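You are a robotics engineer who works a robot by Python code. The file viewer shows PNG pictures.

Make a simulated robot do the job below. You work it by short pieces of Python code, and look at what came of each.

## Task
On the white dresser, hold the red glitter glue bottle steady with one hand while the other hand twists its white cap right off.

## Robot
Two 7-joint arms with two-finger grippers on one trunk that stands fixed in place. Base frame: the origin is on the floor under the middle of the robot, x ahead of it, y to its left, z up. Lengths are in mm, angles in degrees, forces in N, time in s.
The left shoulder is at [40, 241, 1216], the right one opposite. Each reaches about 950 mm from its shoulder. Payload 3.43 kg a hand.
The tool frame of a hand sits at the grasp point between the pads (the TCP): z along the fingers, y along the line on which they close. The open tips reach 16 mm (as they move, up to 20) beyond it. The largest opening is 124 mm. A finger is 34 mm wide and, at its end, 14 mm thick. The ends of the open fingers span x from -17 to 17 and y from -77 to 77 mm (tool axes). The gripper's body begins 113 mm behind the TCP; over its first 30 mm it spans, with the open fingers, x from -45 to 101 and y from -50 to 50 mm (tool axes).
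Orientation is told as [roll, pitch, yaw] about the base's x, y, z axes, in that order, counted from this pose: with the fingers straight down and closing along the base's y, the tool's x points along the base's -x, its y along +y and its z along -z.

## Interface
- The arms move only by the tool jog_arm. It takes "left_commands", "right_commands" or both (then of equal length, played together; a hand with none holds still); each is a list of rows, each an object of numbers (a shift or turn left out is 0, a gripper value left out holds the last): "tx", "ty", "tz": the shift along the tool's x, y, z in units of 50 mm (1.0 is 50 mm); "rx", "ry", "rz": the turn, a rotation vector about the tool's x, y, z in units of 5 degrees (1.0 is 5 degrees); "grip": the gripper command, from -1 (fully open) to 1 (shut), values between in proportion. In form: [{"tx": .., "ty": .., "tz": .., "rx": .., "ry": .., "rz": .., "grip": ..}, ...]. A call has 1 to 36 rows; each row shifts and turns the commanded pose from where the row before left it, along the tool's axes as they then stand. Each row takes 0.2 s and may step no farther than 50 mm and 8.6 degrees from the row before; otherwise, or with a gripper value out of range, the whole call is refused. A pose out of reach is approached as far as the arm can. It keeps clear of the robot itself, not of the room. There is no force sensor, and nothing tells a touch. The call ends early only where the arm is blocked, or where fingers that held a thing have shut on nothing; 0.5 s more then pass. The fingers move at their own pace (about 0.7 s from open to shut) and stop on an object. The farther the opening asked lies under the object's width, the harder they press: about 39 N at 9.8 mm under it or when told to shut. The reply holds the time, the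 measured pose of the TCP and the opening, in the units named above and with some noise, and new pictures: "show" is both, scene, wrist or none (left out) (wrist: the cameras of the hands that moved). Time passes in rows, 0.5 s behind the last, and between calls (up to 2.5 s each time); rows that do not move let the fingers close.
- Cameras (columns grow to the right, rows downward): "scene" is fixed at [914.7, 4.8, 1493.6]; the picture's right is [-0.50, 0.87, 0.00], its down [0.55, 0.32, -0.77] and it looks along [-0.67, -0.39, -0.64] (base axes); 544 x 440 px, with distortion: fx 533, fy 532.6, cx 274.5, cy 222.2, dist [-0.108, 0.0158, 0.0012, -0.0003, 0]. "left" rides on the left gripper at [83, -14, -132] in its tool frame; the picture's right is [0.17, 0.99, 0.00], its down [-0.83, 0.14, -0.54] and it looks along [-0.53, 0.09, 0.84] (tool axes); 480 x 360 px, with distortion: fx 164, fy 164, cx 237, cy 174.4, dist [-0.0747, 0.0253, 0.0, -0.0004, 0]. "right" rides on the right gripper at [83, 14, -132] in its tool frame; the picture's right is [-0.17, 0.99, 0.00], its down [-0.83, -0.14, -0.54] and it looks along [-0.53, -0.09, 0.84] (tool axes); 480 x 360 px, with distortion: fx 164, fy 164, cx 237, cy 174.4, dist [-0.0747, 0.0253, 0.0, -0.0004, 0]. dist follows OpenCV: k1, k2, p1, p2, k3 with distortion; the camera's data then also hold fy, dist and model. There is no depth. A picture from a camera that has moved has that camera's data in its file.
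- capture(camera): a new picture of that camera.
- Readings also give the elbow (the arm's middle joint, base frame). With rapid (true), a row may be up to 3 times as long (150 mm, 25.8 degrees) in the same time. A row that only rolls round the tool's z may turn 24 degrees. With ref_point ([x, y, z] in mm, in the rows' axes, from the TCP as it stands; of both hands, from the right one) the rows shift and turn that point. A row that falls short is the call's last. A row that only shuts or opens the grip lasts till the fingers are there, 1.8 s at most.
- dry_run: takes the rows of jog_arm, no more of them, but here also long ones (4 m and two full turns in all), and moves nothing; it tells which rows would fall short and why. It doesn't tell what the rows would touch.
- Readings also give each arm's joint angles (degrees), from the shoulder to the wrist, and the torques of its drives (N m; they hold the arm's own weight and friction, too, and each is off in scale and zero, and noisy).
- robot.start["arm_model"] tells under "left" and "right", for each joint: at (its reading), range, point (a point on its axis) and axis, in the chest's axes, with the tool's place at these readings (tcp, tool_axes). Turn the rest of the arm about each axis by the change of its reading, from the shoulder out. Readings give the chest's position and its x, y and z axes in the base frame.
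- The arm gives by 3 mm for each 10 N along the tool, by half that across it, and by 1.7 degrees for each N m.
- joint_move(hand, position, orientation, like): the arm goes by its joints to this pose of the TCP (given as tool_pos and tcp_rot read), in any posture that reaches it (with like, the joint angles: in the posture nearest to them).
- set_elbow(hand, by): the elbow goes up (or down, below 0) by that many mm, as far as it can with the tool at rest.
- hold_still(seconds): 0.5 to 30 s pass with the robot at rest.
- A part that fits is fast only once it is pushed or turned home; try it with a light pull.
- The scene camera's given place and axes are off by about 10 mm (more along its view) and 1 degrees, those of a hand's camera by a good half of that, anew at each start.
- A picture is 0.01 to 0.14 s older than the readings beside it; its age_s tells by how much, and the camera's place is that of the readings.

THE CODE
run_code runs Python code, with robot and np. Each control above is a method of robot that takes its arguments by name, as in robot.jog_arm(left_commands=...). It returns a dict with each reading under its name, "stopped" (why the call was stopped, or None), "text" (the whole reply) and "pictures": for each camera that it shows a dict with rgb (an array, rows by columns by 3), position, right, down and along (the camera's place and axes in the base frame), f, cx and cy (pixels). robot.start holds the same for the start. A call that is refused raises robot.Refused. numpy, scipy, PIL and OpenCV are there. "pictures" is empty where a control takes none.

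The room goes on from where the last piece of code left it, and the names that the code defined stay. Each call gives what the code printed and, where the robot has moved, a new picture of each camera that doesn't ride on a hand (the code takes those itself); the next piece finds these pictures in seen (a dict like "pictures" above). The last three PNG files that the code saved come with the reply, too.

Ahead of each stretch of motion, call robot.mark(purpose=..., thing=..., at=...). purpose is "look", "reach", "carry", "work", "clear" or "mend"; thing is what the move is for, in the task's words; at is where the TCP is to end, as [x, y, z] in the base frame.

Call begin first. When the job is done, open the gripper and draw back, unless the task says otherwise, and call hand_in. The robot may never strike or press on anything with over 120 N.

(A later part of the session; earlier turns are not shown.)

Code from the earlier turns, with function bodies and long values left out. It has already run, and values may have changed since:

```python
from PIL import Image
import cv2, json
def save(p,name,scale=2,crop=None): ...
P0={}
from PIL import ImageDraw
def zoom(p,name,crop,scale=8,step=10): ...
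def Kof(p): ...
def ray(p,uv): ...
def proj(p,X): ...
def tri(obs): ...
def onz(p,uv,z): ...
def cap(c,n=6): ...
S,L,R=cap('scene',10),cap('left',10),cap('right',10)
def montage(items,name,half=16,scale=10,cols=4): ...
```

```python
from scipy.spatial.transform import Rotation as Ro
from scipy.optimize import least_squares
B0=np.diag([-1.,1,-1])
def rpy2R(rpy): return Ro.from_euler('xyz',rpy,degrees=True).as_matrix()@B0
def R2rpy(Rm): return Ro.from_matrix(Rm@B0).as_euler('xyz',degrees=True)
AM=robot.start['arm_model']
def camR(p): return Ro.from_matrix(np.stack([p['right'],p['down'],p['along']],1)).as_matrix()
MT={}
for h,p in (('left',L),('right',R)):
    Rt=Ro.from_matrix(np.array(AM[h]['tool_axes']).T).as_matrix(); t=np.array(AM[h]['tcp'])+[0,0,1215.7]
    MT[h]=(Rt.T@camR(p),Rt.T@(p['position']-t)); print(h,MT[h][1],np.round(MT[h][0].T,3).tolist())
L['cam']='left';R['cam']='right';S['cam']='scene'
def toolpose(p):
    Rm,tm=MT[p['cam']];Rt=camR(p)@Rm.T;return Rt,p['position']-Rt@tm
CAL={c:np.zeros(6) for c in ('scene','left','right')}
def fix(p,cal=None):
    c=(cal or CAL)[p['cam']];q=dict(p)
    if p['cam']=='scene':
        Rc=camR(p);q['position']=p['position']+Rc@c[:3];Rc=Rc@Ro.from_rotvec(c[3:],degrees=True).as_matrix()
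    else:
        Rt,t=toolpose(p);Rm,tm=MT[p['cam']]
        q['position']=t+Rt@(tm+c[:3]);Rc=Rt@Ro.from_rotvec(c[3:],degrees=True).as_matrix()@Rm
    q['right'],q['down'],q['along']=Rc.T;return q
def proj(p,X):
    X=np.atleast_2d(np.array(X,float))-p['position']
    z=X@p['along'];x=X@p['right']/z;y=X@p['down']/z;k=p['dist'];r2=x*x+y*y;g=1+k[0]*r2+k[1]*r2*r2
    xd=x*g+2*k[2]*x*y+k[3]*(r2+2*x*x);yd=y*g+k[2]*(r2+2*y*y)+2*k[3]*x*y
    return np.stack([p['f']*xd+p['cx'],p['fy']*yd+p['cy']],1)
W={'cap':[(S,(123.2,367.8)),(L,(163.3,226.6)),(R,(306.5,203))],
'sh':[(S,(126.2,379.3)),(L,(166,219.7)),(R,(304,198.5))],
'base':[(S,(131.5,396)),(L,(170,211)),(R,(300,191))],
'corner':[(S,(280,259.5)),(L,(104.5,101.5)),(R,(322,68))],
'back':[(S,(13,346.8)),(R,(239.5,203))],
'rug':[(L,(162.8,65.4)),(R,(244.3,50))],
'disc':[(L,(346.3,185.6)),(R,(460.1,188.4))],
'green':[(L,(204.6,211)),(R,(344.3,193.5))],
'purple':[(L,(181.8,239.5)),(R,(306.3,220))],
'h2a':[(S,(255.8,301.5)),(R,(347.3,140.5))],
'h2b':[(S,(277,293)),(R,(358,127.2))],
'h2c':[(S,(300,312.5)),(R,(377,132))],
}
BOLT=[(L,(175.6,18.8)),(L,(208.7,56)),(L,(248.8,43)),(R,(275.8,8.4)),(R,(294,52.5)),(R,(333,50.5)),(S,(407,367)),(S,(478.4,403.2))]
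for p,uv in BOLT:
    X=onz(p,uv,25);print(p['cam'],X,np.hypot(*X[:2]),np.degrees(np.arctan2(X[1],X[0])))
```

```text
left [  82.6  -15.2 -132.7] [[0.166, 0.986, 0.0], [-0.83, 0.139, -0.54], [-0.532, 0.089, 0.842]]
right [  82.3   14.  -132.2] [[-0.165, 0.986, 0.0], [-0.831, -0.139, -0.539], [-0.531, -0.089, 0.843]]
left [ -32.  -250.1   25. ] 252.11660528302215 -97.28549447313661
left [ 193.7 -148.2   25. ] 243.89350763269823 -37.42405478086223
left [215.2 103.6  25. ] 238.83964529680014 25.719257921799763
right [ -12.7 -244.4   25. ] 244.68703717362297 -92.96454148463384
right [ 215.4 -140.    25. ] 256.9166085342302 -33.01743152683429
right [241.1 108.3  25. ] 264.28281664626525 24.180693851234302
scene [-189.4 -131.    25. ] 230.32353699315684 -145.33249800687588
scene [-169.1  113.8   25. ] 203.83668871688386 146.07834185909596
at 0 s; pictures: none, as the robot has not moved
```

```python
BA=[-90,-30,30,-90,-30,30,-150,150]
TP={'left':toolpose(L),'right':toolpose(R)}
# gripper features: (picture, toolpose, name, sx, sy, uv, sigma)
G=[(L,TP['left'],'piv',1,-1,(130.3,274.8),1),(L,TP['left'],'piv',1,1,(329,291),1),(R,TP['right'],'piv',1,-1,(143,316),1),(R,TP['right'],'piv',1,1,(348.7,301.5),1),
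(S,TP['left'],'piv',-1,1,(475.3,185.6),1),(S,TP['right'],'piv',-1,1,(146,27),1),
(L,TP['left'],'k',-1,-1,(166.6,187),.5),(L,TP['left'],'k',-1,1,(292,203),.5),(R,TP['right'],'k',-1,-1,(181.2,214.3),.5),(R,TP['right'],'k',-1,1,(308.3,197.5),.5),
(S,TP['left'],'k',-1,-1,(400.5,203),1.5),(S,TP['left'],'k',1,-1,(415.5,196.3),1),(S,TP['right'],'k',1,-1,(118,64.3),1),(S,TP['right'],'k',-1,1,(163.3,84.5),1),
(L,TP['left'],'tip',1,-1,(161,138),1.5),(L,TP['left'],'tip',1,1,(305.5,160),1.5),(R,TP['right'],'tip',1,-1,(168,170),1.5),(R,TP['right'],'tip',1,1,(313,147.3),1.5),
(S,TP['left'],'end',1,-1,(397,219),2),(S,TP['left'],'end',1,1,(482,286),2),(S,TP['right'],'end',1,-1,(110,88),2),(S,TP['right'],'end',1,1,(179,107),2)]
G0={'piv':([20,35,-105],[10,10,10]),'k':([15,52,-20],[3,10,10]),'tip':([16,69,14],[3,3,3]),'end':([0,70,16],[.1,2,1])}
def bundle(verbose=True):
    global CAL,WX,GX
    names=list(W);gn=list(G0)
    x0=np.concatenate([CAL['scene'],CAL['left'],CAL['right'],[250,25]]+[G0[g][0] for g in gn]+[tri([(fix(o[0]),o[1]) for o in W[n]])[0] for n in names])
    def unpack(x):
        cal={'scene':x[:6],'left':x[6:12],'right':x[12:18]}
        g={n:x[20+3*i:23+3*i] for i,n in enumerate(gn)};o=20+3*len(gn)
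        return cal,x[18:20],g,{n:x[o+3*i:o+3*i+3] for i,n in enumerate(names)}
    def res(x,show=False):
        cal,b,g,w=unpack(x);r=[];cache={}
        def F(p):
            if id(p) not in cache: cache[id(p)]=fix(p,cal)
            return cache[id(p)]
        def add(lab,p,X,uv,s):
            e=proj(F(p),X)[0]-uv;r.append(e/s)
            if show and np.abs(e/s).max()>1.5: print(lab,p['cam'],e)
        r.append(cal['scene']/[8,8,14,.8,.8,.8])
        for h in ('left','right'): r.append(cal[h]/[5,5,5,.6,.6,.6])
        r.append([(b[1]-25)/15])
        for n in gn: r.append((g[n]-G0[n][0])/G0[n][1])
        for (p,uv),a in zip(BOLT,BA): add('bolt',p,[b[0]*np.cos(np.radians(a)),b[0]*np.sin(np.radians(a)),b[1]],uv,.5)
        for p,(Rt,t),n,sx,sy,uv,s in G: add(n,p,t+Rt@(g[n]*[sx,sy,1]),uv,s)
        for n in names:
            for o in W[n]: add(n,o[0],w[n],o[1],o[2] if len(o)>2 else .6)
        return np.concatenate(r)
    s=least_squares(res,x0,loss='soft_l1',x_scale='jac')
    CAL,b,GX,WX=unpack(s.x);res(s.x,True)
    sd=np.sqrt(np.diag(np.linalg.inv(s.jac.T@s.jac)));_,_,gs,ws=unpack(sd)
    if verbose:
        print('cost',s.cost,'bolts',b)
        for i,c in enumerate(CAL): print(c,np.round(CAL[c],2).tolist(),sd[6*i:6*i+6])
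        for n in GX: print(n,GX[n],gs[n])
        for n in WX: print(n,WX[n],ws[n])
bundle()
```

```text
bolt left [0.2 3.4]
bolt left [ 2.8 -0.2]
bolt left [ 1.5 -4.1]
bolt right [-1.8  3.3]
bolt right [ 1.4 -0. ]
bolt right [ 2.1 -4.9]
bolt scene [-2.1  3. ]
bolt scene [ 0.3 -1.7]
piv left [ 0.6 -1.8]
corner left [-1.6 -0.1]
back right [-0.9  2.2]
cost 73.65842755082542 bolts [249.8  23.4]
scene [25.21, -3.92, -9.81, 0.75, -0.15, -0.04] [2.5 3.5 2.4 0.3 0.2 0.2]
left [-0.62, 3.56, -0.32, -0.52, -0.54, -0.08] [1.3 0.6 1.9 0.1 0.2 0.2]
right [5.49, -3.32, 5.26, -0.44, -0.27, -0.12] [1.4 0.6 1.9 0.1 0.2 0.2]
piv [  13.7   39.4 -105.1] [1.2 0.7 1.8]
k [ 12.7  56.7 -22. ] [1.  0.7 1.9]
tip [16.  71.8 13.5] [1.7 1.6 2.7]
end [ 0.  70.2 16. ] [0.1 1.4 1. ]
cap [ 642.7 -359.7  909.7] [1.6 1.7 2.7]
sh [ 643.6 -359.6  884.5] [1.7 1.7 2.8]
base [ 644.1 -359.3  844.7] [1.8 1.8 3. ]
corner [ 287.4 -319.1  840.3] [1.8 1.4 2.9]
back [ 675.3 -579.1  843.6] [2.7 4.9 5.8]
rug [ 151.3 -443.8   -2.5] [ 5.6  4.3 17.5]
disc [730.  208.  850.5] [5.4 4.5 5.4]
green [ 650.8 -225.3  881.3] [2.8 1.9 3.5]
purple [ 734.4 -350.5  898.5] [3.5 2.2 3.7]
h2a [ 449.  -270.3  908.2] [1.6 1.2 2.4]
h2b [ 418.2 -251.1  908.8] [1.6 1.1 2.4]
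h2c [ 436.8 -201.6  910.6] [1.6 1.1 2.4]
at 0 s; pictures: none, as the robot has not moved
```

```python
EXTRA=[]
def bundle(verbose=True):
    global CAL,WX,GX
    names=list(W);gn=list(G0)
    x0=np.concatenate([CAL['scene'],CAL['left'],CAL['right'],[250,25,-4,0,0]]+[G0[g][0] for g in gn]+[tri([(fix(o[0]),o[1]) for o in W[n]])[0] for n in names])
    def unpack(x):
        cal={'scene':x[:6],'left':x[6:12],'right':x[12:18]}
        g={n:x[23+3*i:26+3*i] for i,n in enumerate(gn)};o=23+3*len(gn)
        return cal,x[18:23],g,{n:x[o+3*i:o+3*i+3] for i,n in enumerate(names)}
    def res(x,show=False):
        cal,b,g,w=unpack(x);r=[];cache={}
        def F(p):
            if id(p) not in cache: cache[id(p)]=fix(p,cal)
            return cache[id(p)]
        def add(lab,p,X,uv,s):
            e=proj(F(p),X)[0]-uv;r.append(e/s)
            if show and np.abs(e/s).max()>1.5: print(lab,p['cam'],e)
        r.append(cal['scene']/[8,8,14,.8,.8,.8])
        for h in ('left','right'): r.append(cal[h]/[5,5,5,.6,.6,.6])
        r.append([(b[1]-25)/15,b[3]/4,b[4]/2,(w['rug'][2]-5)/5])
        for n in gn: r.append((g[n]-G0[n][0])/G0[n][1])
        for (p,uv),a in zip(BOLT,BA): add('bolt',p,[b[3]+b[0]*np.cos(np.radians(a+b[2])),b[4]+b[0]*np.sin(np.radians(a+b[2])),b[1]],uv,.5)
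        for p,(Rt,t),n,sx,sy,uv,s in G: add(n,p,t+Rt@(g[n]*[sx,sy,1]),uv,s)
        for n in names:
            for o in W[n]: add(n,o[0],w[n],o[1],o[2] if len(o)>2 else .6)
        for f in EXTRA: r.append(f(w))
        return np.concatenate(r)
    s=least_squares(res,x0,loss='soft_l1',x_scale='jac')
    CAL,b,GX,WX=unpack(s.x);res(s.x,True)
    sd=np.sqrt(np.diag(np.linalg.inv(s.jac.T@s.jac)));_,_,gs,ws=unpack(sd)
    if verbose:
        print('cost',s.cost,'bolts',b)
        for i,c in enumerate(CAL): print(c,np.round(CAL[c],2).tolist(),sd[6*i:6*i+6])
        for n in GX: print(n,GX[n],gs[n])
        for n in WX: print(n,WX[n],ws[n])
bundle()
def ortho(p,z,name,xr=(250,900),yr=(-700,250),s=1.2):
    xs=np.arange(xr[1],xr[0],-1/s);ys=np.arange(yr[1],yr[0],-1/s)
    X,Y=np.meshgrid(xs,ys,indexing='ij');q=fix(p)
    P=np.stack([X.ravel(),Y.ravel(),np.full(X.size,z)],1)
    uv=proj(q,P).reshape(*X.shape,2).astype(np.float32)
    im=Image.fromarray(cv2.remap(p['rgb'],uv[...,0],uv[...,1],cv2.INTER_CUBIC));d=ImageDraw.Draw(im)
    for x in range(-1000,1001,50):
        for y in range(-1000,1001,50):
            c=((yr[1]-y)*s,(xr[1]-x)*s);d.ellipse([c[0]-1,c[1]-1,c[0]+1,c[1]+1],fill=(255,0,255))
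            if x%100==0 and y%100==0:d.text(c,f'{x},{y}',fill=(0,0,255))
    im.save(name)
ortho(S,843,'a.png');ortho(L,843,'b.png');ortho(R,843,'c.png')
```

```text
bolt right [ 0.2 -0.8]
back right [-1.   2.4]
cost 15.989855094975113 bolts [247.   42.   -5.3   1.6   0.4]
scene [11.72, -3.8, -13.9, 0.76, 0.83, -0.01] [2.2 2.7 2.2 0.2 0.2 0.1]
left [-1.67, 4.81, -0.38, -0.02, -0.16, 0.11] [1.2 0.5 1.8 0.1 0.2 0.2]
right [3.86, -2.88, 4.59, -0.3, 0.44, 0.16] [1.3 0.5 1.8 0.1 0.2 0.2]
piv [  14.6   38.2 -105.6] [1.1 0.7 1.8]
k [ 12.5  56.4 -22. ] [0.9 0.6 1.8]
tip [16.1 71.6 13.6] [1.6 1.6 2.6]
end [ 0.  70.2 16.1] [0.1 1.3 1. ]
cap [ 641.7 -363.2  906. ] [1.5 1.6 2.6]
sh [ 642.3 -363.2  880.4] [1.5 1.6 2.6]
base [ 642.6 -362.6  840.3] [1.6 1.6 2.6]
corner [ 284.1 -318.7  838.7] [1.6 1.1 2.4]
back [ 672.  -582.3  839.3] [2.8 5.4 6.3]
rug [ 138.7 -446.4    5. ] [4.8 3.5 4.8]
disc [731.5 207.4 842.3] [4.9 4.1 4.7]
green [ 648.9 -228.3  877.4] [2.7 1.8 3.2]
purple [ 731.9 -353.8  894.4] [3.4 2.1 3.4]
h2a [ 447.3 -271.3  905.4] [1.5 1.2 2.2]
h2b [ 416.5 -251.6  906.3] [1.5 1.1 2.2]
h2c [ 435.4 -202.2  907.7] [1.5 1.1 2.2]
at 0 s; pictures: a.png, b.png, c.png
```

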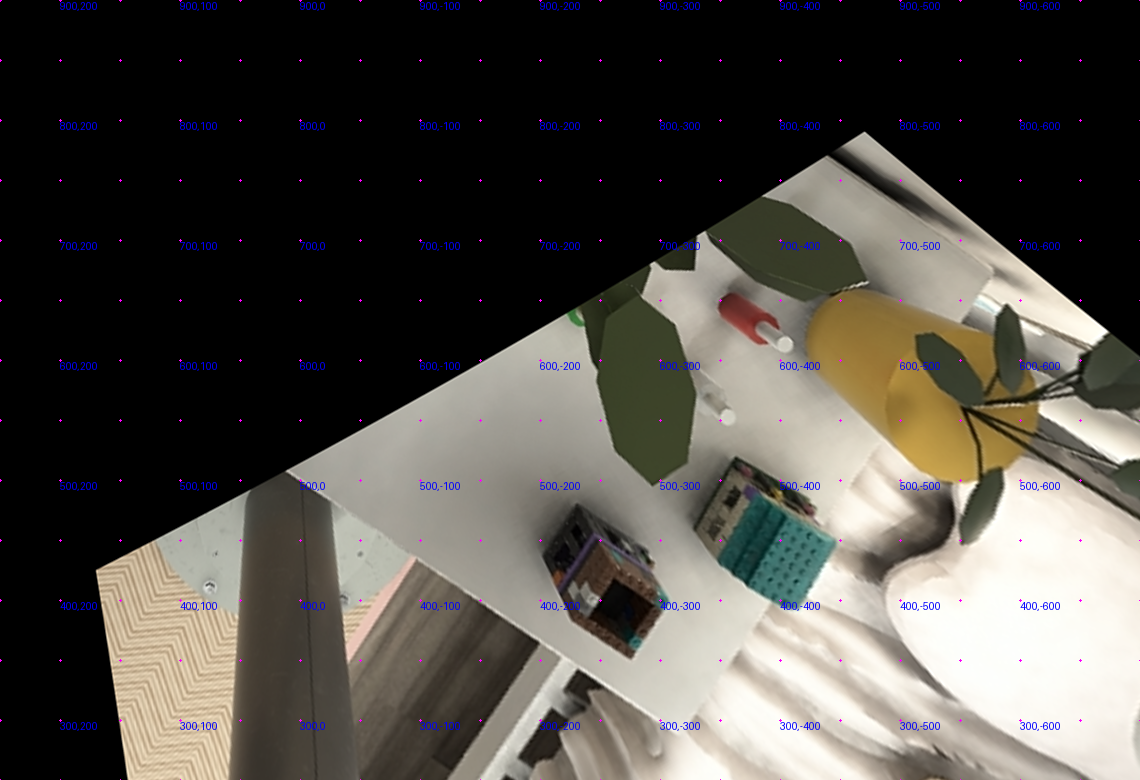

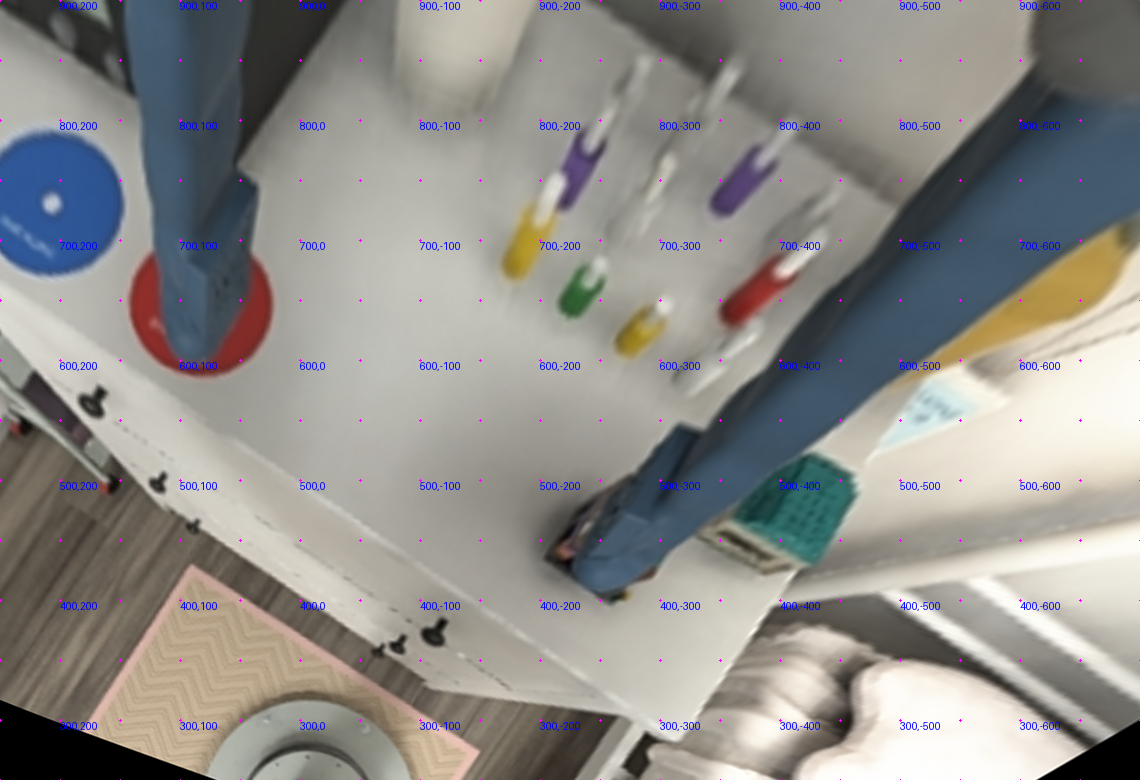

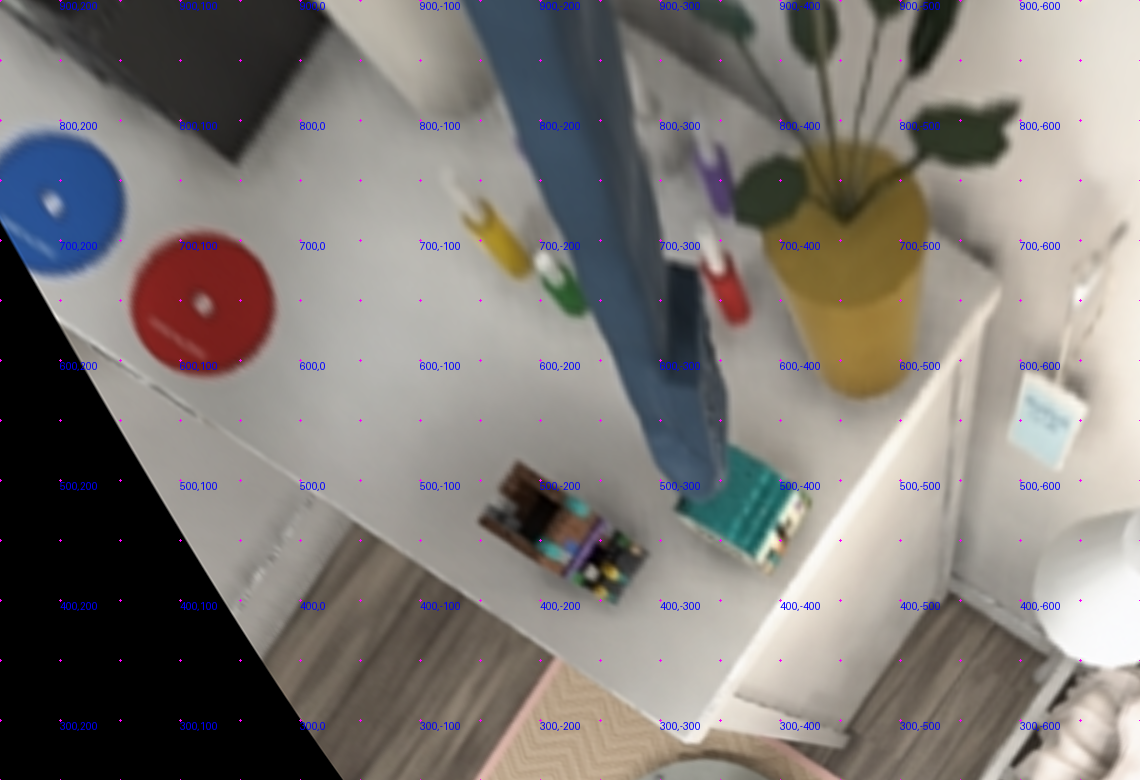

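```python
Sf,Lf,Rf=fix(S),fix(L),fix(R)
for n,o in {'soil':[(Sf,(77,307)),(Rf,(275,210.5))],
 'leafA':[(Sf,(68,322)),(Rf,(291,212))],'leafAtip':[(Sf,(68,341)),(Rf,(299,207))],
 'leafB':[(Sf,(39,317)),(Rf,(301,236))],'leafBtip':[(Sf,(23,333)),(Rf,(308,237))],
 'leafC':[(Sf,(104,274)),(Rf,(251,226))],
 'flower':[(Sf,(56.5,202)),(Rf,(303,293.5))],
 'lamp':[(Sf,(95,155)),(Rf,(182,156))],
 'clearcap':[(Sf,(173.2,352.7)),(Lf,(164.2,208.3))],
 'house':[(Sf,(202,275.5)),(Rf,(299,137))]}.items(): print(n,tri(o))
print('diam body',np.linalg.norm(onz(Sf,(117.2,381.3),880)-onz(Sf,(135.3,377),880)),'cap',np.linalg.norm(onz(Sf,(118.4,369),906)-onz(Sf,(127.8,366.8),906)))
def fk(h,q,allp=False):
    m=AM[h];Rm=np.eye(3);t=np.zeros(3);pts=[]
    for i in range(7):
        a=np.array(m['axis'][i]);a=a/np.linalg.norm(a);p=np.array(m['point'][i]);pts.append(Rm@p+t+[0,0,1215.7])
        Ri=Ro.from_rotvec(a*np.radians(q[i]-m['at'][i])).as_matrix();t=t+Rm@(p-Ri@p);Rm=Rm@Ri
    out=(Rm@Ro.from_matrix(np.array(m['tool_axes']).T).as_matrix(),Rm@np.array(m['tcp'])+t+[0,0,1215.7])
    return out+(np.array(pts),) if allp else out
def ik(h,Rt,t,q0):
    rg=np.array(AM[h]['range'])
    def f(q):
        Rm,p=fk(h,q);return np.concatenate([p-t,Ro.from_matrix(Rm@Rt.T).as_rotvec(degrees=True)*5,(q-q0)*.01])
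    s=least_squares(f,np.clip(q0,rg[:,0]+1,rg[:,1]-1),bounds=(rg[:,0],rg[:,1]));return s.x,np.linalg.norm(s.fun[:6])
def side(az,tilt):
    a,t=np.radians([az,tilt]);z=np.array([np.cos(a)*np.cos(t),np.sin(a)*np.cos(t),-np.sin(t)]);x=np.array([np.cos(a)*np.sin(t),np.sin(a)*np.sin(t),np.cos(t)])
    return np.stack([x,np.cross(z,x),z],1)
qR=np.array(AM['right']['at']);qL=np.array(AM['left']['at'])
for yaw in (-90,-60,-30,0,30):
    print('R pick',yaw,ik('right',rpy2R([0,0,yaw]),np.array([642,-363,903]),qR),'work',ik('right',rpy2R([0,0,yaw]),np.array([530,-90,903]),qR))
rng=np.random.default_rng(0)
for az in (-35,-50,-70):
    print(az,R2rpy(side(az,5)))
    print('  ',ik('left',side(az,5),np.array([530,-90,863]),qL))
    for k in range(5):
        q,e=ik('left',side(az,5),np.array([530,-90,863]),np.array([40,20,-60,90,*rng.uniform(-150,150,3)]))
        if e<1: print('    ',q,fk('left',q,True)[2][3])
```

```text
soil (array([ 614. , -467.3,  943.1]), [array([-0.6, -0.2]), array([ 0.2, -0.2])])
leafA (array([ 637.7, -434.2,  949.6]), [array([12.1,  2.1]), array([-3.7,  4.2])])
leafAtip (array([ 648.3, -412.7,  933.7]), [array([20.6,  2.4]), array([-5.9,  6.8])])
leafB (array([ 679. , -421.4, 1005.9]), [array([14.3,  3.5]), array([-3.9,  4.9])])
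leafBtip (array([ 702.1, -406.7, 1005.4]), [array([24.6,  5.3]), array([-6.2,  8. ])])
leafC (array([ 574. , -500.9,  985.3]), [array([-30.8, -13.7]), array([ 13.6, -13.4])])
flower (array([ 618.1, -447.4, 1146.8]), [array([-9.9, -5.7]), array([ 3.7, -6.1])])
lamp (array([ 376.7, -641.4, 1012.7]), [array([0.5, 0.2]), array([-0.4,  0.4])])
clearcap (array([ 582.9, -324. ,  897.9]), [array([0.4, 0.5]), array([-0.3,  0.1])])
house (array([ 427.2, -386.8,  886.2]), [array([-0.,  0.]), array([ 0., -0.])])
diam body 25.008338778193238 cap 12.671589810701152
R pick -90 (array([ 53.5,  -0.3,  22.4,  68.1,  85.3, 164. , 172. ]), np.float64(5.316754475648461)) work (array([116.1, -23. , 147. , 102.6,  66.6,  72.8, 172. ]), np.float64(168.6443720036119))
R pick -60 (array([ 71.2, -17.9,  66.5,  66.9,  71.6, 121.7, 154.6]), np.float64(0.005966354409955497)) work (array([112.6, -23. , 147. ,  82.2,  43.6,  78.5, 172. ]), np.float64(135.07942966450267))
R pick -30 (array([ 73. , -18.6,  70. ,  66.9,  70.3, 118.8, 125.4]), np.float64(0.004831121479538836)) work (array([106. , -23. , 147. ,  60.8,  25.3,  87.4, 165.7]), np.float64(123.77891196315285))
R pick 0 (array([ 75. , -19.2,  73.8,  66.9,  68.8, 115.8,  96.4]), np.float64(0.0037569711863210146)) work (array([106. , -23. , 147. ,  60.8,  25.3,  87.4, 135.7]), np.float64(123.77663431188985))
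R pick 30 (array([ 77.1, -19.7,  77.8,  66.9,  67.3, 112.6,  67.5]), np.float64(0.0027612365342224066)) work (array([106. , -23. , 147. ,  60.8,  25.3,  87.4, 105.7]), np.float64(123.77113135793697))
-35 [ -0.  85. 145.]
   (array([  12.1,   16.3,  -53.7,  104. ,  -32.3,  -28.1, -114.3]), np.float64(0.006772087027073329))
     [   2.1    7.   -39.8  104.    -9.2  -19.9 -154.3] [ 77.2 265.9 850.8]
     [  -5.1   -3.7  -28.3  104.  -164.    21.   -31.9] [ 34.8 202.8 850.2]
     [ 28.7  23.9 -74.7 104.  119.5  43.9  73.5] [214.  361.8 915.1]
     [  -0.8    3.3  -35.4  104.     3.8  -19.1 -172. ] [ 60.3 244.  848.7]
     [  84.7    1.  -147.   104.1    1.5  -99.8   -7.4] [ 402.5  230.6 1155.9]
-50 [ -0.  85. 130.]
   (array([  26.6,   27.1,  -65.7,  101.5,  -34.7,  -14.9, -102. ]), np.float64(0.006311285927412241))
     [  10.8   16.5  -43.1  101.5 -142.2   15.8  -26.1] [129.1 324.8 869. ]
     [  24.1   26.   -62.3  101.5  -26.7  -13.1 -113. ] [192.6 377.  910.1]
     [  15.5   20.7  -50.3  101.4 -164.    11.8    3.3] [153.1 348.4 882.8]
     [ 11.3  17.  -43.9 101.5  43.7 -15.2 164.2] [131.9 327.8 870.5]
     [ 23.4  25.7 -61.4 101.4 149.5  12.7  57.1] [189.7 375.3 907.9]
-70 [  0.  85. 110.]
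   (array([  34.3,   29. ,  -65.8,   91.2,  -45.5,   18. , -102.1]), np.float64(0.004645508307730258))
     [  46.    31.8  -83.1   91.2   11.3   14.7 -148.2] [278.4 407.8 990.8]
     [  42.7   31.3  -78.3   91.2   -5.2   14.3 -133.9] [267.7 405.5 978.5]
     [  61.    30.9 -104.8   91.2   56.7   25.5  172. ] [ 324.7  403.3 1049. ]
     [ 29.9  27.  -59.1  91.2 -61.   22.1 -92.5] [222.9 383.4 930.2]
     [  37.7   30.1  -70.9   91.2  -30.7   15.7 -113. ] [250.8 399.6 959.5]
at 0 s; pictures: none, as the robot has not moved
```

```python
SL=[(40,254),(104,274),(68,322),(39,317),(14,283),(10,295)];RL=[(291,212),(301,236),(282,236),(267,246),(258,241),(251,226)]
for a in SL:
    for b in RL:
        X,e=tri([(Sf,a),(Rf,b)])
        if np.abs(e).max()<7: print(a,b,X,e)
for a in [(56.5,202),(50,176),(46,164),(45,158)]: print('fl',a,tri([(Sf,a),(Rf,(303,293.5))]))
zoom(S,'a.png',(0,130,140,380),5)
zoom(R,'b.png',(220,170,480,360),5)
zoom(L,'c.png',(60,180,310,340),5)
```

```text
(40, 254) (267, 246) [ 624.6 -502.2 1040.6] [array([-4.9, -2.3]), array([ 1.8, -2.3])]
(40, 254) (258, 241) [ 616.3 -520.3 1027.5] [array([-6.5, -3.1]), array([ 2.4, -3.1])]
(40, 254) (251, 226) [ 599.1 -539.  1000.3] [array([-0.8, -0.3]), array([ 0.3, -0.4])]
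(104, 274) (291, 212) [ 576.8 -436.   992.2] [array([-0.1, -0. ]), array([ 0., -0.])]
(68, 322) (301, 236) [ 668.1 -409.1  999.6] [array([-0., -0.]), array([ 0., -0.])]
(39, 317) (282, 236) [ 675.5 -458.7  986.7] [array([0.1, 0. ]), array([-0.,  0.])]
(14, 283) (267, 246) [ 666.8 -505.3 1017.8] [array([-0.5, -0.2]), array([ 0.2, -0.2])]
(14, 283) (258, 241) [ 659.2 -525.6 1002.3] [array([-2.4, -1.1]), array([ 0.8, -1. ])]
(14, 283) (251, 226) [ 641.9 -546.6  970.9] [array([4.2, 1.7]), array([-1.3,  1.7])]
(10, 295) (267, 246) [ 679.7 -504.  1008.3] [array([-1.4, -0.6]), array([ 0.4, -0.6])]
(10, 295) (258, 241) [ 672.2 -524.9  991.9] [array([-3.4, -1.5]), array([ 1. , -1.4])]
(10, 295) (251, 226) [ 655.  -546.7  958.8] [array([3.5, 1.4]), array([-1.1,  1.4])]
fl (56.5, 202) (array([ 618.1, -447.4, 1146.8]), [array([-9.9, -5.7]), array([ 3.7, -6.1])])
fl (50, 176) (array([ 599.6, -459.2, 1161.4]), [array([-1.3, -0.8]), array([ 0.5, -0.9])])
fl (46, 164) (array([ 592.1, -464.7, 1168.5]), [array([2.9, 1.8]), array([-1.1,  2.1])])
fl (45, 158) (array([ 587.5, -467.3, 1172. ]), [array([4.7, 2.9]), array([-1.8,  3.5])])
at 0 s; pictures: a.png, b.png, c.png
```

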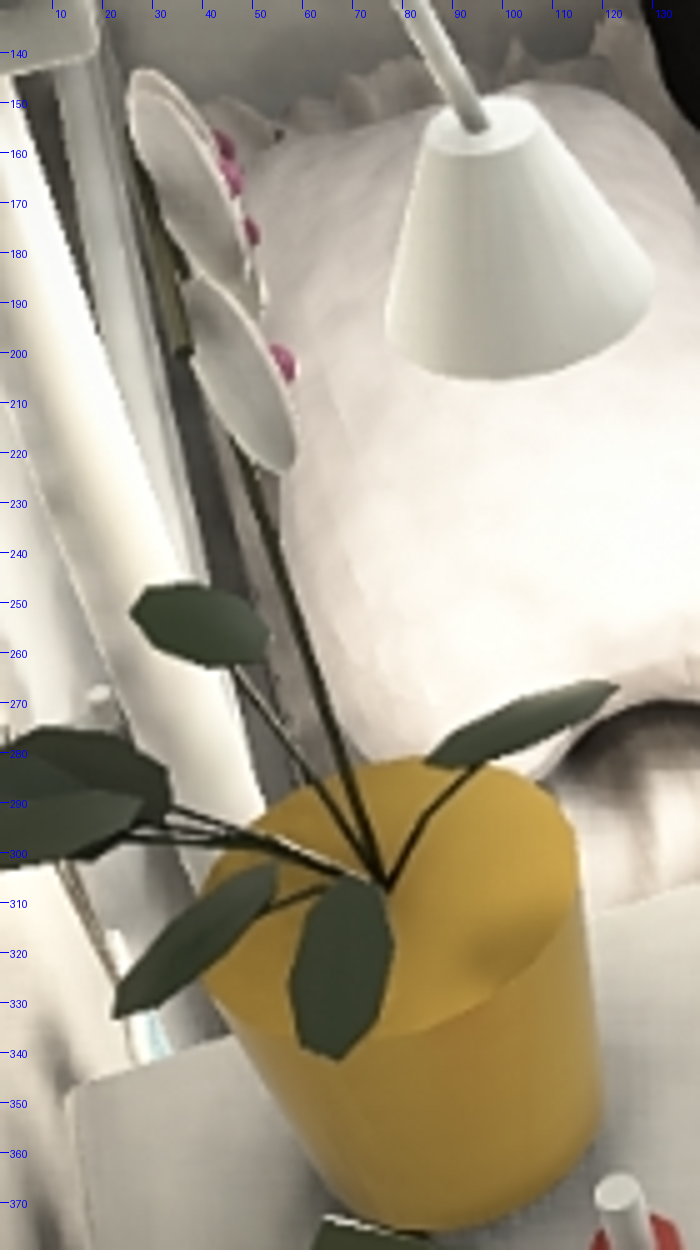

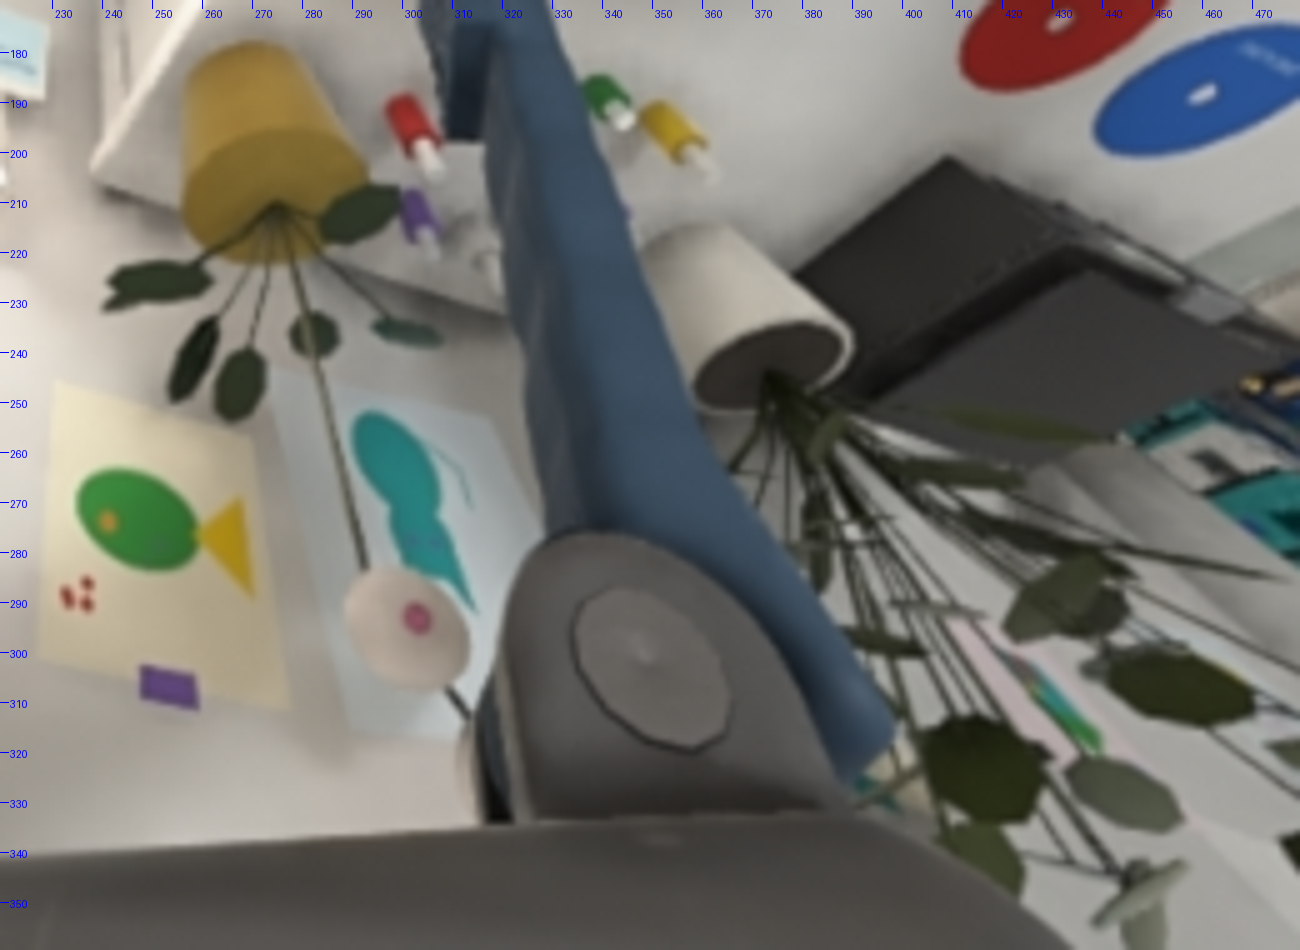

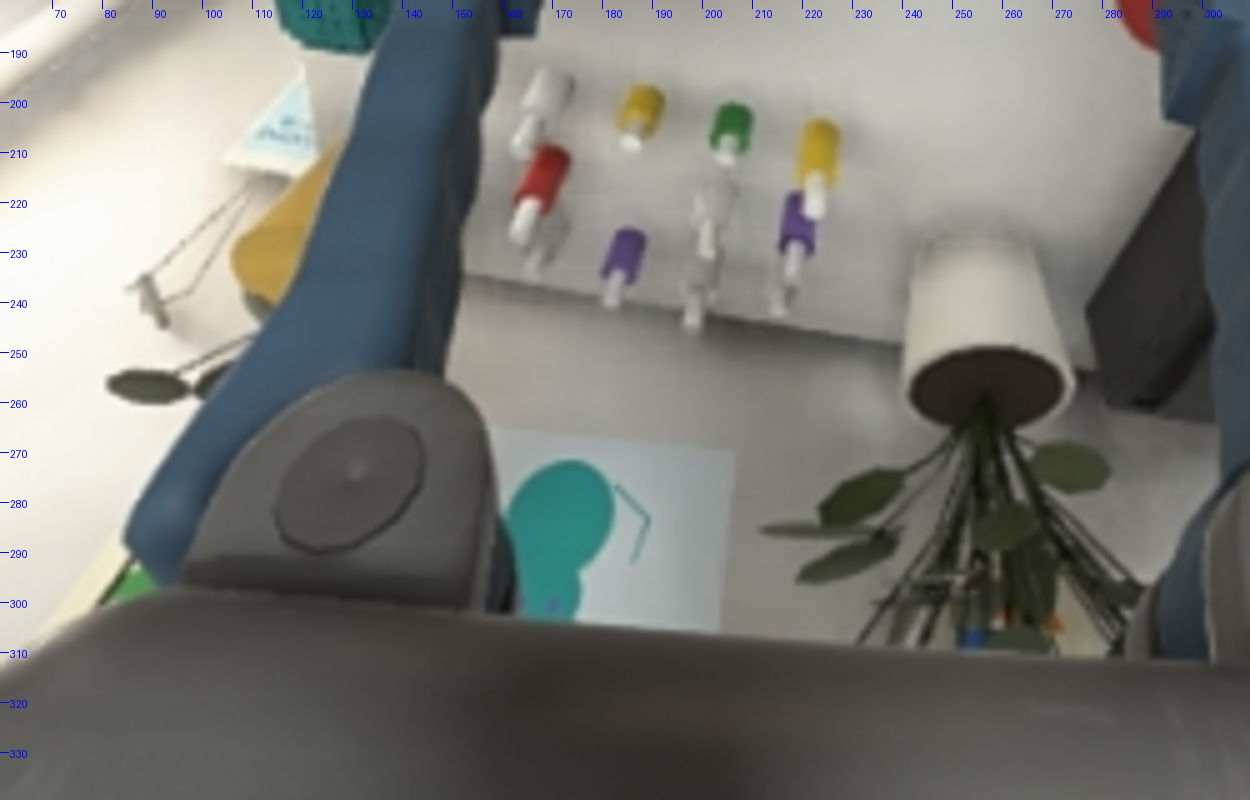

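```python
from scipy.spatial.transform import Slerp
from scipy.interpolate import CubicSpline
def family(h,Rt,t,n=40):
    out=[];rg=np.array(AM[h]['range'])
    for k in range(n):
        q,e=ik(h,Rt,np.array(t,float),rng.uniform(rg[:,0],rg[:,1]))
        if e<.5: out.append(q)
    out.sort(key=lambda q:(q[5]>0,q[2]))
    for q in out[::2]: print('   ',q,fk(h,q,True)[2][3])
print('pick');family('right',side(-15,50),[642,-363,867])
print('hold');family('right',side(0,5),[520,-60,862])
print('left top');family('left',rpy2R([0,0,-30]),[520,-60,905],20)
print(robot.dry_run(right_commands=[{'tz':1.0}]))
```

```text
pick
    [  95.5   53.6 -124.2  103.    54.9  -60.4  -71.5] [ 278.7 -520.8 1221.1]
    [  81.4   57.3 -104.7  103.    55.7  -67.6  -78.5] [ 259.8 -533.1 1174.3]
    [ 41.   51.7 -49.9 103.   53.6 -85.4 -96.2] [ 216.4 -514.1 1043.6]
    [-63.6 147.   18.1 103.   44.7 -40.1 -44.6] [ 332.9 -432.8 1328.3]
    [-63.6 147.   18.1 103.   44.7 -40.1 -44.6] [ 332.9 -432.8 1328.3]
    [106.9 -23.  141.7 103.  -24.4 -41.   85.2] [ 377.  -116.  1292.2]
    [  79.2   57.5 -101.8  103.  -161.9   68.5   62.9] [ 257.3 -533.9 1167.7]
    [  71.7   58.   -91.8  103.  -164.    71.7   57.7] [ 249.  -535.4 1145.4]
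    [  71.7   58.   -91.8  103.  -164.    71.7   57.7] [ 249.  -535.4 1145.4]
    [ 23.   29.7 -14.4 103.  164.   99.2   1.8] [ 193.8 -415.8  931.1]
    [ -63.6  147.    18.1  103.  -156.    40.1  114.6] [ 332.9 -432.7 1328.3]
    [ 33.8 -23.   38.3 103.  130.1  93.5 -55.6] [ 252.  -115.9  942.8]
hold
    [  70.8   15.1 -132.1  111.5   31.9 -139.7    0.1] [ 372.7 -314.3 1077.4]
    [  57.4   23.6 -115.8  111.5    8.7 -125.7  -24.3] [ 325.1 -362.2 1017.5]
    [  53.6   25.1 -111.2  111.5    3.3 -121.7  -30.1] [ 310.1 -370.4 1002.4]
    [  48.9   26.5 -105.7  111.5   -2.7 -116.9  -36.5] [ 291.4 -378.   985. ]
    [  46.4   27.1 -102.8  111.5   -5.7 -114.4  -39.7] [ 281.4 -381.   976.2]
    [  36.7   28.2  -91.6  111.5  -16.1 -104.8  -51. ] [ 241.1 -386.7  944.5]
    [ 23.1  26.8 -75.8 111.5 -28.9 -90.8 -65.3] [ 180.6 -379.6  905.5]
    [ 13.9  23.9 -65.  111.5 -36.9 -80.5 -74.6] [ 136.2 -363.6  882.7]
    [ -1.2  14.  -46.4 111.5 -50.  -59.8 -91.4] [  53.9 -308.2  854.5]
    [ -5.1  10.  -41.3 111.5 -53.5 -53.1 -96.6] [  30.7 -284.7  850.8]
    [ -10.9    2.6  -33.3  111.5  -58.4  -41.9 -105.6] [  -3.5 -240.4  850.7]
    [ -21.3  -20.8  -14.7  111.5  -51.8  -12.  -146.6] [ -55.4 -103.4  888.6]
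    [  64.7   19.7 -124.6  111.5  102.   133.3   69.6] [ 352.2 -340.3 1048.7]
    [-21.9 -23.  -13.3 111.5 130.6   9.9  18.5] [-56.6 -91.5 894.2]
left top
    [ 106.2   -0.7 -123.7   81.5  133.8  -71.5   60.7] [ 396.2  210.9 1301.3]
    [  71.8    5.4  -75.7   81.5  112.6 -123.    84.9] [ 391.4  245.5 1108. ]
    [ 53.2  -4.5 -48.6  81.5 145.9 164.  134.1] [ 343.3  189.1 1014.6]
{'stopped': None, 'text': 'every row is in reach', 'every row is in reach': '', 'pictures': {}}
at 0 s; pictures: scene
```

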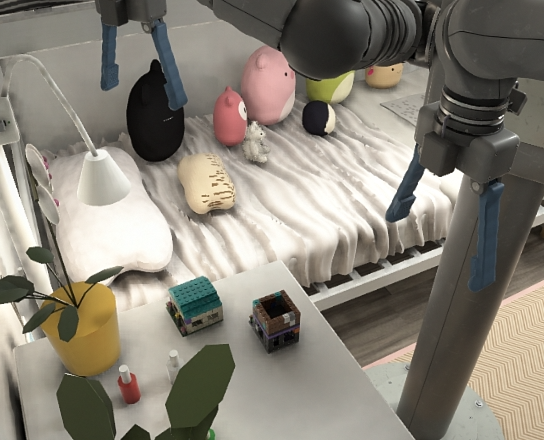

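```python
def torows(p0,R0,poses,grips=None):
    rows=[]
    for i,(p,Rm) in enumerate(poses):
        d=R0.T@(np.array(p,float)-p0)/50;w=Ro.from_matrix(R0.T@Rm).as_rotvec(degrees=True)/5
        r=dict(zip(['tx','ty','tz','rx','ry','rz'],map(float,[*d,*w])))
        if grips is not None and grips[i] is not None: r['grip']=float(grips[i])
        rows.append(r);p0=np.array(p,float);R0=Rm
    return rows
def down(yaw): return rpy2R([0,0,yaw])
CMD={'right':(np.array([351.3,-531.,1155.5]),down(0)),'left':(np.array([414.4,-40.,1104.]),down(-29.3))}
Bp=np.array([642.2,-363,867.])
for az,haz in ((-15,0),(-20,-10),(-15,10)):
    Rp=side(az,50);Wp=np.array([505,-75,867.])
    poses=[((400,-400,1120),down(80)),(Bp-Rp[:,2]*120,Rp),(Bp,Rp),(Bp+[-10,5,85],Rp),(Wp+[0,0,70],side(haz,50)),(Wp,side(haz,50)),(Wp-[0,0,5],side(haz,5)),(Wp,side(haz,50)),(Wp+[0,0,70],side(haz,50)),(Bp+[-10,5,85],Rp),(Bp,Rp)]
    lp=[(CMD['left'][0],down(-29.3))]+[((520,130,1080),down(-29.3))]*(len(poses)-1)
    print(az,haz,robot.dry_run(right_commands=torows(*CMD['right'],poses),left_commands=torows(*CMD['left'],lp))['text'])
for y in (-60,-30,0,60,180,270): print(y,ik('left',down(y),Wp+[0,0,38],qL+[0,0,0,0,0,0,y+29]))
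```

```text
-15 0 left hand would fall short: row 2, 3, 4, 5, 6, 7, 8, 9, 10, 11 (row 2: joint 7 at its end (1 is at the shoulder); short by 36.0 mm and 0.0 degrees; another posture of the arm reaches the last pose)
right hand would fall short: row 2, 3, 4, 5, 6, 7, 8, 9, 10, 11 (row 2: the arm would meet the robot's body; short by 180.0 mm and 69.0 degrees; another posture of the arm reaches the last pose)
-20 -10 left hand would fall short: row 2, 3, 4, 5, 6, 7, 8, 9, 10, 11 (row 2: joint 7 at its end (1 is at the shoulder); short by 36.0 mm and 0.0 degrees; another posture of the arm reaches the last pose)
right hand would fall short: row 2, 3, 4, 5, 6, 7, 8, 9, 10, 11 (row 2: the arm would meet the robot's body; short by 186.0 mm and 67.0 degrees; another posture of the arm reaches the last pose)
-15 10 left hand would fall short: row 2, 3, 4, 5, 6, 7, 8, 9, 10, 11 (row 2: joint 7 at its end (1 is at the shoulder); short by 36.0 mm and 0.0 degrees; another posture of the arm reaches the last pose)
right hand would fall short: row 2, 3, 4, 5, 6, 7, 8, 9, 10, 11 (row 2: the arm would meet the robot's body; short by 180.0 mm and 69.0 degrees; another posture of the arm reaches the last pose)
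-60 (array([ 109.2,   -1.6, -124.9,   90.9,  -90. ,   63.8, -172. ]), np.float64(31.4083140611121))
-30 (array([  96.5,    2.7, -109.3,   82.8, -105.6,   85.7, -157.4]), np.float64(0.0008672822549831796))
0 (array([  96.5,    2.7, -109.3,   82.8, -105.6,   85.7, -127.4]), np.float64(0.0008667545464144478))
60 (array([  96.5,    2.7, -109.3,   82.8, -105.6,   85.7,  -67.4]), np.float64(0.0008660596747170778))
180 (array([  96.5,    2.7, -109.3,   82.8, -105.6,   85.7,   52.6]), np.float64(0.0008673293120169239))
270 (array([  96.5,    2.7, -109.3,   82.8, -105.6,   85.7,  142.6]), np.float64(0.0008680125439455102))
at 0 s; pictures: scene
```

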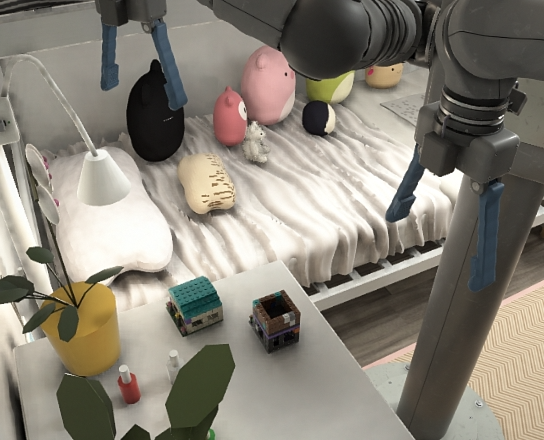

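```python
def sweep(h,q0,q1,n=11):
    for s in np.linspace(0,1,n):
        Rm,t,pts=fk(h,q0+(q1-q0)*s,True);print('  ',round(s,1),'tcp',t,'z',np.round(Rm[:,2],2).tolist(),'wrist',pts[5],'elbow',pts[3])
Rp=side(-15,50)
for tgt,like in (((520,-335,1030),[70,55,-70,115,55,-90,-85]),((520,-335,1030),[55,30,-20,115,160,110,10])):
    q,e=ik('right',Rp,np.array(tgt,float),np.array(like,float));print(tgt,q,e);sweep('right',qR,q)
```

```text
(520, -335, 1030) [  74.1   70.   -71.7  134.    82.7 -105.5  -69.7] 0.0018830173682183107
   0.0 tcp [ 351.1 -531.2 1155.8] z [-0.0, 0.0, -1.0] wrist [ 351.1 -531.2 1400.8] elbow [ 394.1 -212.4 1310.1]
   0.1 tcp [ 223.1 -626.3 1233.9] z [-0.26, -0.37, -0.89] wrist [ 287.6 -535.7 1452.2] elbow [ 397.6 -259.8 1298.9]
   0.2 tcp [  98.2 -658.  1361.5] z [-0.58, -0.6, -0.56] wrist [ 240.1 -512.  1497.7] elbow [ 395.2 -305.2 1285.8]
   0.3 tcp [  14.5 -607.1 1518.2] z [-0.82, -0.57, -0.06] wrist [ 215.4 -467.4 1531.9] elbow [ 387.3 -348.2 1271.3]
   0.4 tcp [   9.  -480.8 1661.5] z [-0.84, -0.28, 0.46] wrist [ 215.5 -411.9 1549.1] elbow [ 374.3 -388.7 1255.9]
   0.5 tcp [  95.8 -317.  1740.3] z [-0.58, 0.16, 0.8] wrist [ 237.9 -355.9 1544.5] elbow [ 356.4 -426.8 1240.2]
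   0.6 tcp [ 251.9 -171.7 1717.5] z [-0.1, 0.56, 0.82] wrist [ 275.3 -308.8 1515.8] elbow [ 333.6 -462.4 1224.7]
   0.7 tcp [ 422.1  -95.5 1589.8] z [0.43, 0.74, 0.52] wrist [ 317.5 -277.5 1463.4] elbow [ 305.6 -495.4 1210.3]
   0.8 tcp [ 543.5 -110.9 1393. ] z [0.78, 0.63, 0.01] wrist [ 353.4 -265.5 1391.3] elbow [ 272.3 -525.6 1197.8]
   0.9 tcp [ 575.8 -203.9 1187.7] z [0.83, 0.28, -0.48] wrist [ 372.7 -272.3 1306.4] elbow [ 233.8 -552.5 1188.3]
   1.0 tcp [ 520. -335. 1030.] z [0.62, -0.17, -0.77] wrist [ 367.9 -294.3 1217.7] elbow [ 190.2 -575.2 1183. ]
(520, -335, 1030) [ 33.8  49.6 -20.7 134.  164.  138.1   2.2] 0.0012131072665724383
   0.0 tcp [ 351.1 -531.2 1155.8] z [-0.0, 0.0, -1.0] wrist [ 351.1 -531.2 1400.8] elbow [ 394.1 -212.4 1310.1]
   0.1 tcp [ 351.1 -590.1 1170.5] z [0.14, -0.2, -0.97] wrist [ 317.8 -540.8 1408.2] elbow [ 403.3 -248.1 1271.3]
   0.2 tcp [ 349.8 -641.9 1206.4] z [0.23, -0.43, -0.87] wrist [ 294.1 -535.5 1420. ] elbow [ 404.9 -283.  1231.2]
   0.3 tcp [ 355.  -675.2 1259. ] z [0.3, -0.64, -0.71] wrist [ 282.6 -517.5 1432. ] elbow [ 398.9 -316.8 1191.3]
   0.4 tcp [ 375.  -681.3 1316.9] z [0.37, -0.78, -0.5] wrist [ 284.1 -489.4 1439.2] elbow [ 385.8 -349.3 1153.3]
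   0.5 tcp [ 414.3 -656.7 1363.2] z [0.48, -0.82, -0.3] wrist [ 296.9 -454.7 1436.9] elbow [ 366.  -380.5 1118.4]
   0.6 tcp [ 469.  -604.6 1379.3] z [0.62, -0.77, -0.17] wrist [ 317.4 -416.7 1421.2] elbow [ 340.4 -410.2 1087.8]
   0.7 tcp [ 526.3 -533.8 1351.1] z [0.76, -0.63, -0.16] wrist [ 340.6 -378.9 1390.1] elbow [ 309.9 -438.4 1062.6]
   0.8 tcp [ 566.7 -456.9 1274.7] z [0.84, -0.46, -0.28] wrist [ 360.3 -344.4 1343.8] elbow [ 275.7 -464.9 1043.8]
   0.9 tcp [ 569.4 -387.2 1160.1] z [0.81, -0.29, -0.51] wrist [ 371.  -315.6 1284.8] elbow [ 239.  -489.8 1031.9]
   1.0 tcp [ 520. -335. 1030.] z [0.62, -0.17, -0.77] wrist [ 367.9 -294.2 1217.7] elbow [ 201.2 -512.8 1027.6]
at 0 s; pictures: none, as the robot has not moved
```

```python
def roll(Rm,a): return Rm@Ro.from_euler('z',a,degrees=True).as_matrix()
def rest(az,haz,rl=0):
    Rp=roll(side(az,50),rl);H=roll(side(haz,50),rl)
    return [(Bp-Rp[:,2]*110,Rp),(Bp,Rp),(Bp+[-10,5,85],Rp),(Wp+[0,0,70],H),(Wp,H),(Wp-[0,0,5],roll(side(haz,5),rl)),(Wp,H),(Wp+[0,0,70],H),(Bp+[-10,5,85],Rp),(Bp,Rp)]
def test(lab,poses,lw=((480,90,1100),down(-10))):
    lp=[lw]*len(poses)
    try: print(lab,'->',robot.dry_run(right_commands=torows(*CMD['right'],poses),left_commands=torows(*CMD['left'],lp))['text'])
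    except robot.Refused as e: print(lab,'refused',e)
test('camdown',[((450,-400,1060),roll(side(-10,55),180))]+rest(-15,0,180))
for tl in (50,35,20):
  for sg in (1,-1):
    test(f'tilt{tl} {sg}',[((420,-480,1090),roll(side(-10,tl+10),sg*110)),((500,-350,990),roll(side(-10,tl),sg*20))]+rest(-15,0))
```

```text
camdown -> right hand would fall short: row 2, 3, 4, 5, 6, 7, 8, 9, 10, 11 (row 2: the arm would meet the robot's body; short by 115.0 mm and 5.0 degrees; another posture of the arm reaches the last pose)
tilt50 1 -> right hand would fall short: row 2, 3, 4, 5, 6, 7, 8, 9, 10, 11, 12 (row 2: the arm would meet the robot's body; short by 41.0 mm and 20.0 degrees; another posture of the arm reaches the last pose)
tilt50 -1 -> right hand would fall short: row 2, 3, 4, 5, 6, 7, 8, 9, 10, 11, 12 (row 2: joint 3, 7 at its end (1 is at the shoulder); short by 51.0 mm and 24.0 degrees; another posture of the arm reaches the last pose)
tilt35 1 -> right hand would fall short: row 2, 3, 4, 5, 6, 7, 8, 9, 10, 11, 12 (row 2: joint 4 at its end (1 is at the shoulder); short by 116.0 mm and 57.0 degrees; another posture of the arm reaches the last pose)
tilt35 -1 -> right hand would fall short: row 2, 3, 4, 5, 6, 7, 8, 9, 10, 11, 12 (row 2: the arm would meet the robot's body; short by 23.0 mm and 11.0 degrees; another posture of the arm reaches the last pose)
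tilt20 1 -> right hand would fall short: row 1, 2, 3 (row 1: joint 4 at its end (1 is at the shoulder); short by 21.0 mm and 16.0 degrees; another posture of the arm reaches the last pose)
tilt20 -1 -> right hand would fall short: row 1, 2, 3, 4, 5, 6, 7, 8, 9, 10, 11, 12 (row 1: joint 4 at its end (1 is at the shoulder); short by 6.0 mm and 6.0 degrees; another posture of the arm reaches the last pose)
at 0 s; pictures: scene
```

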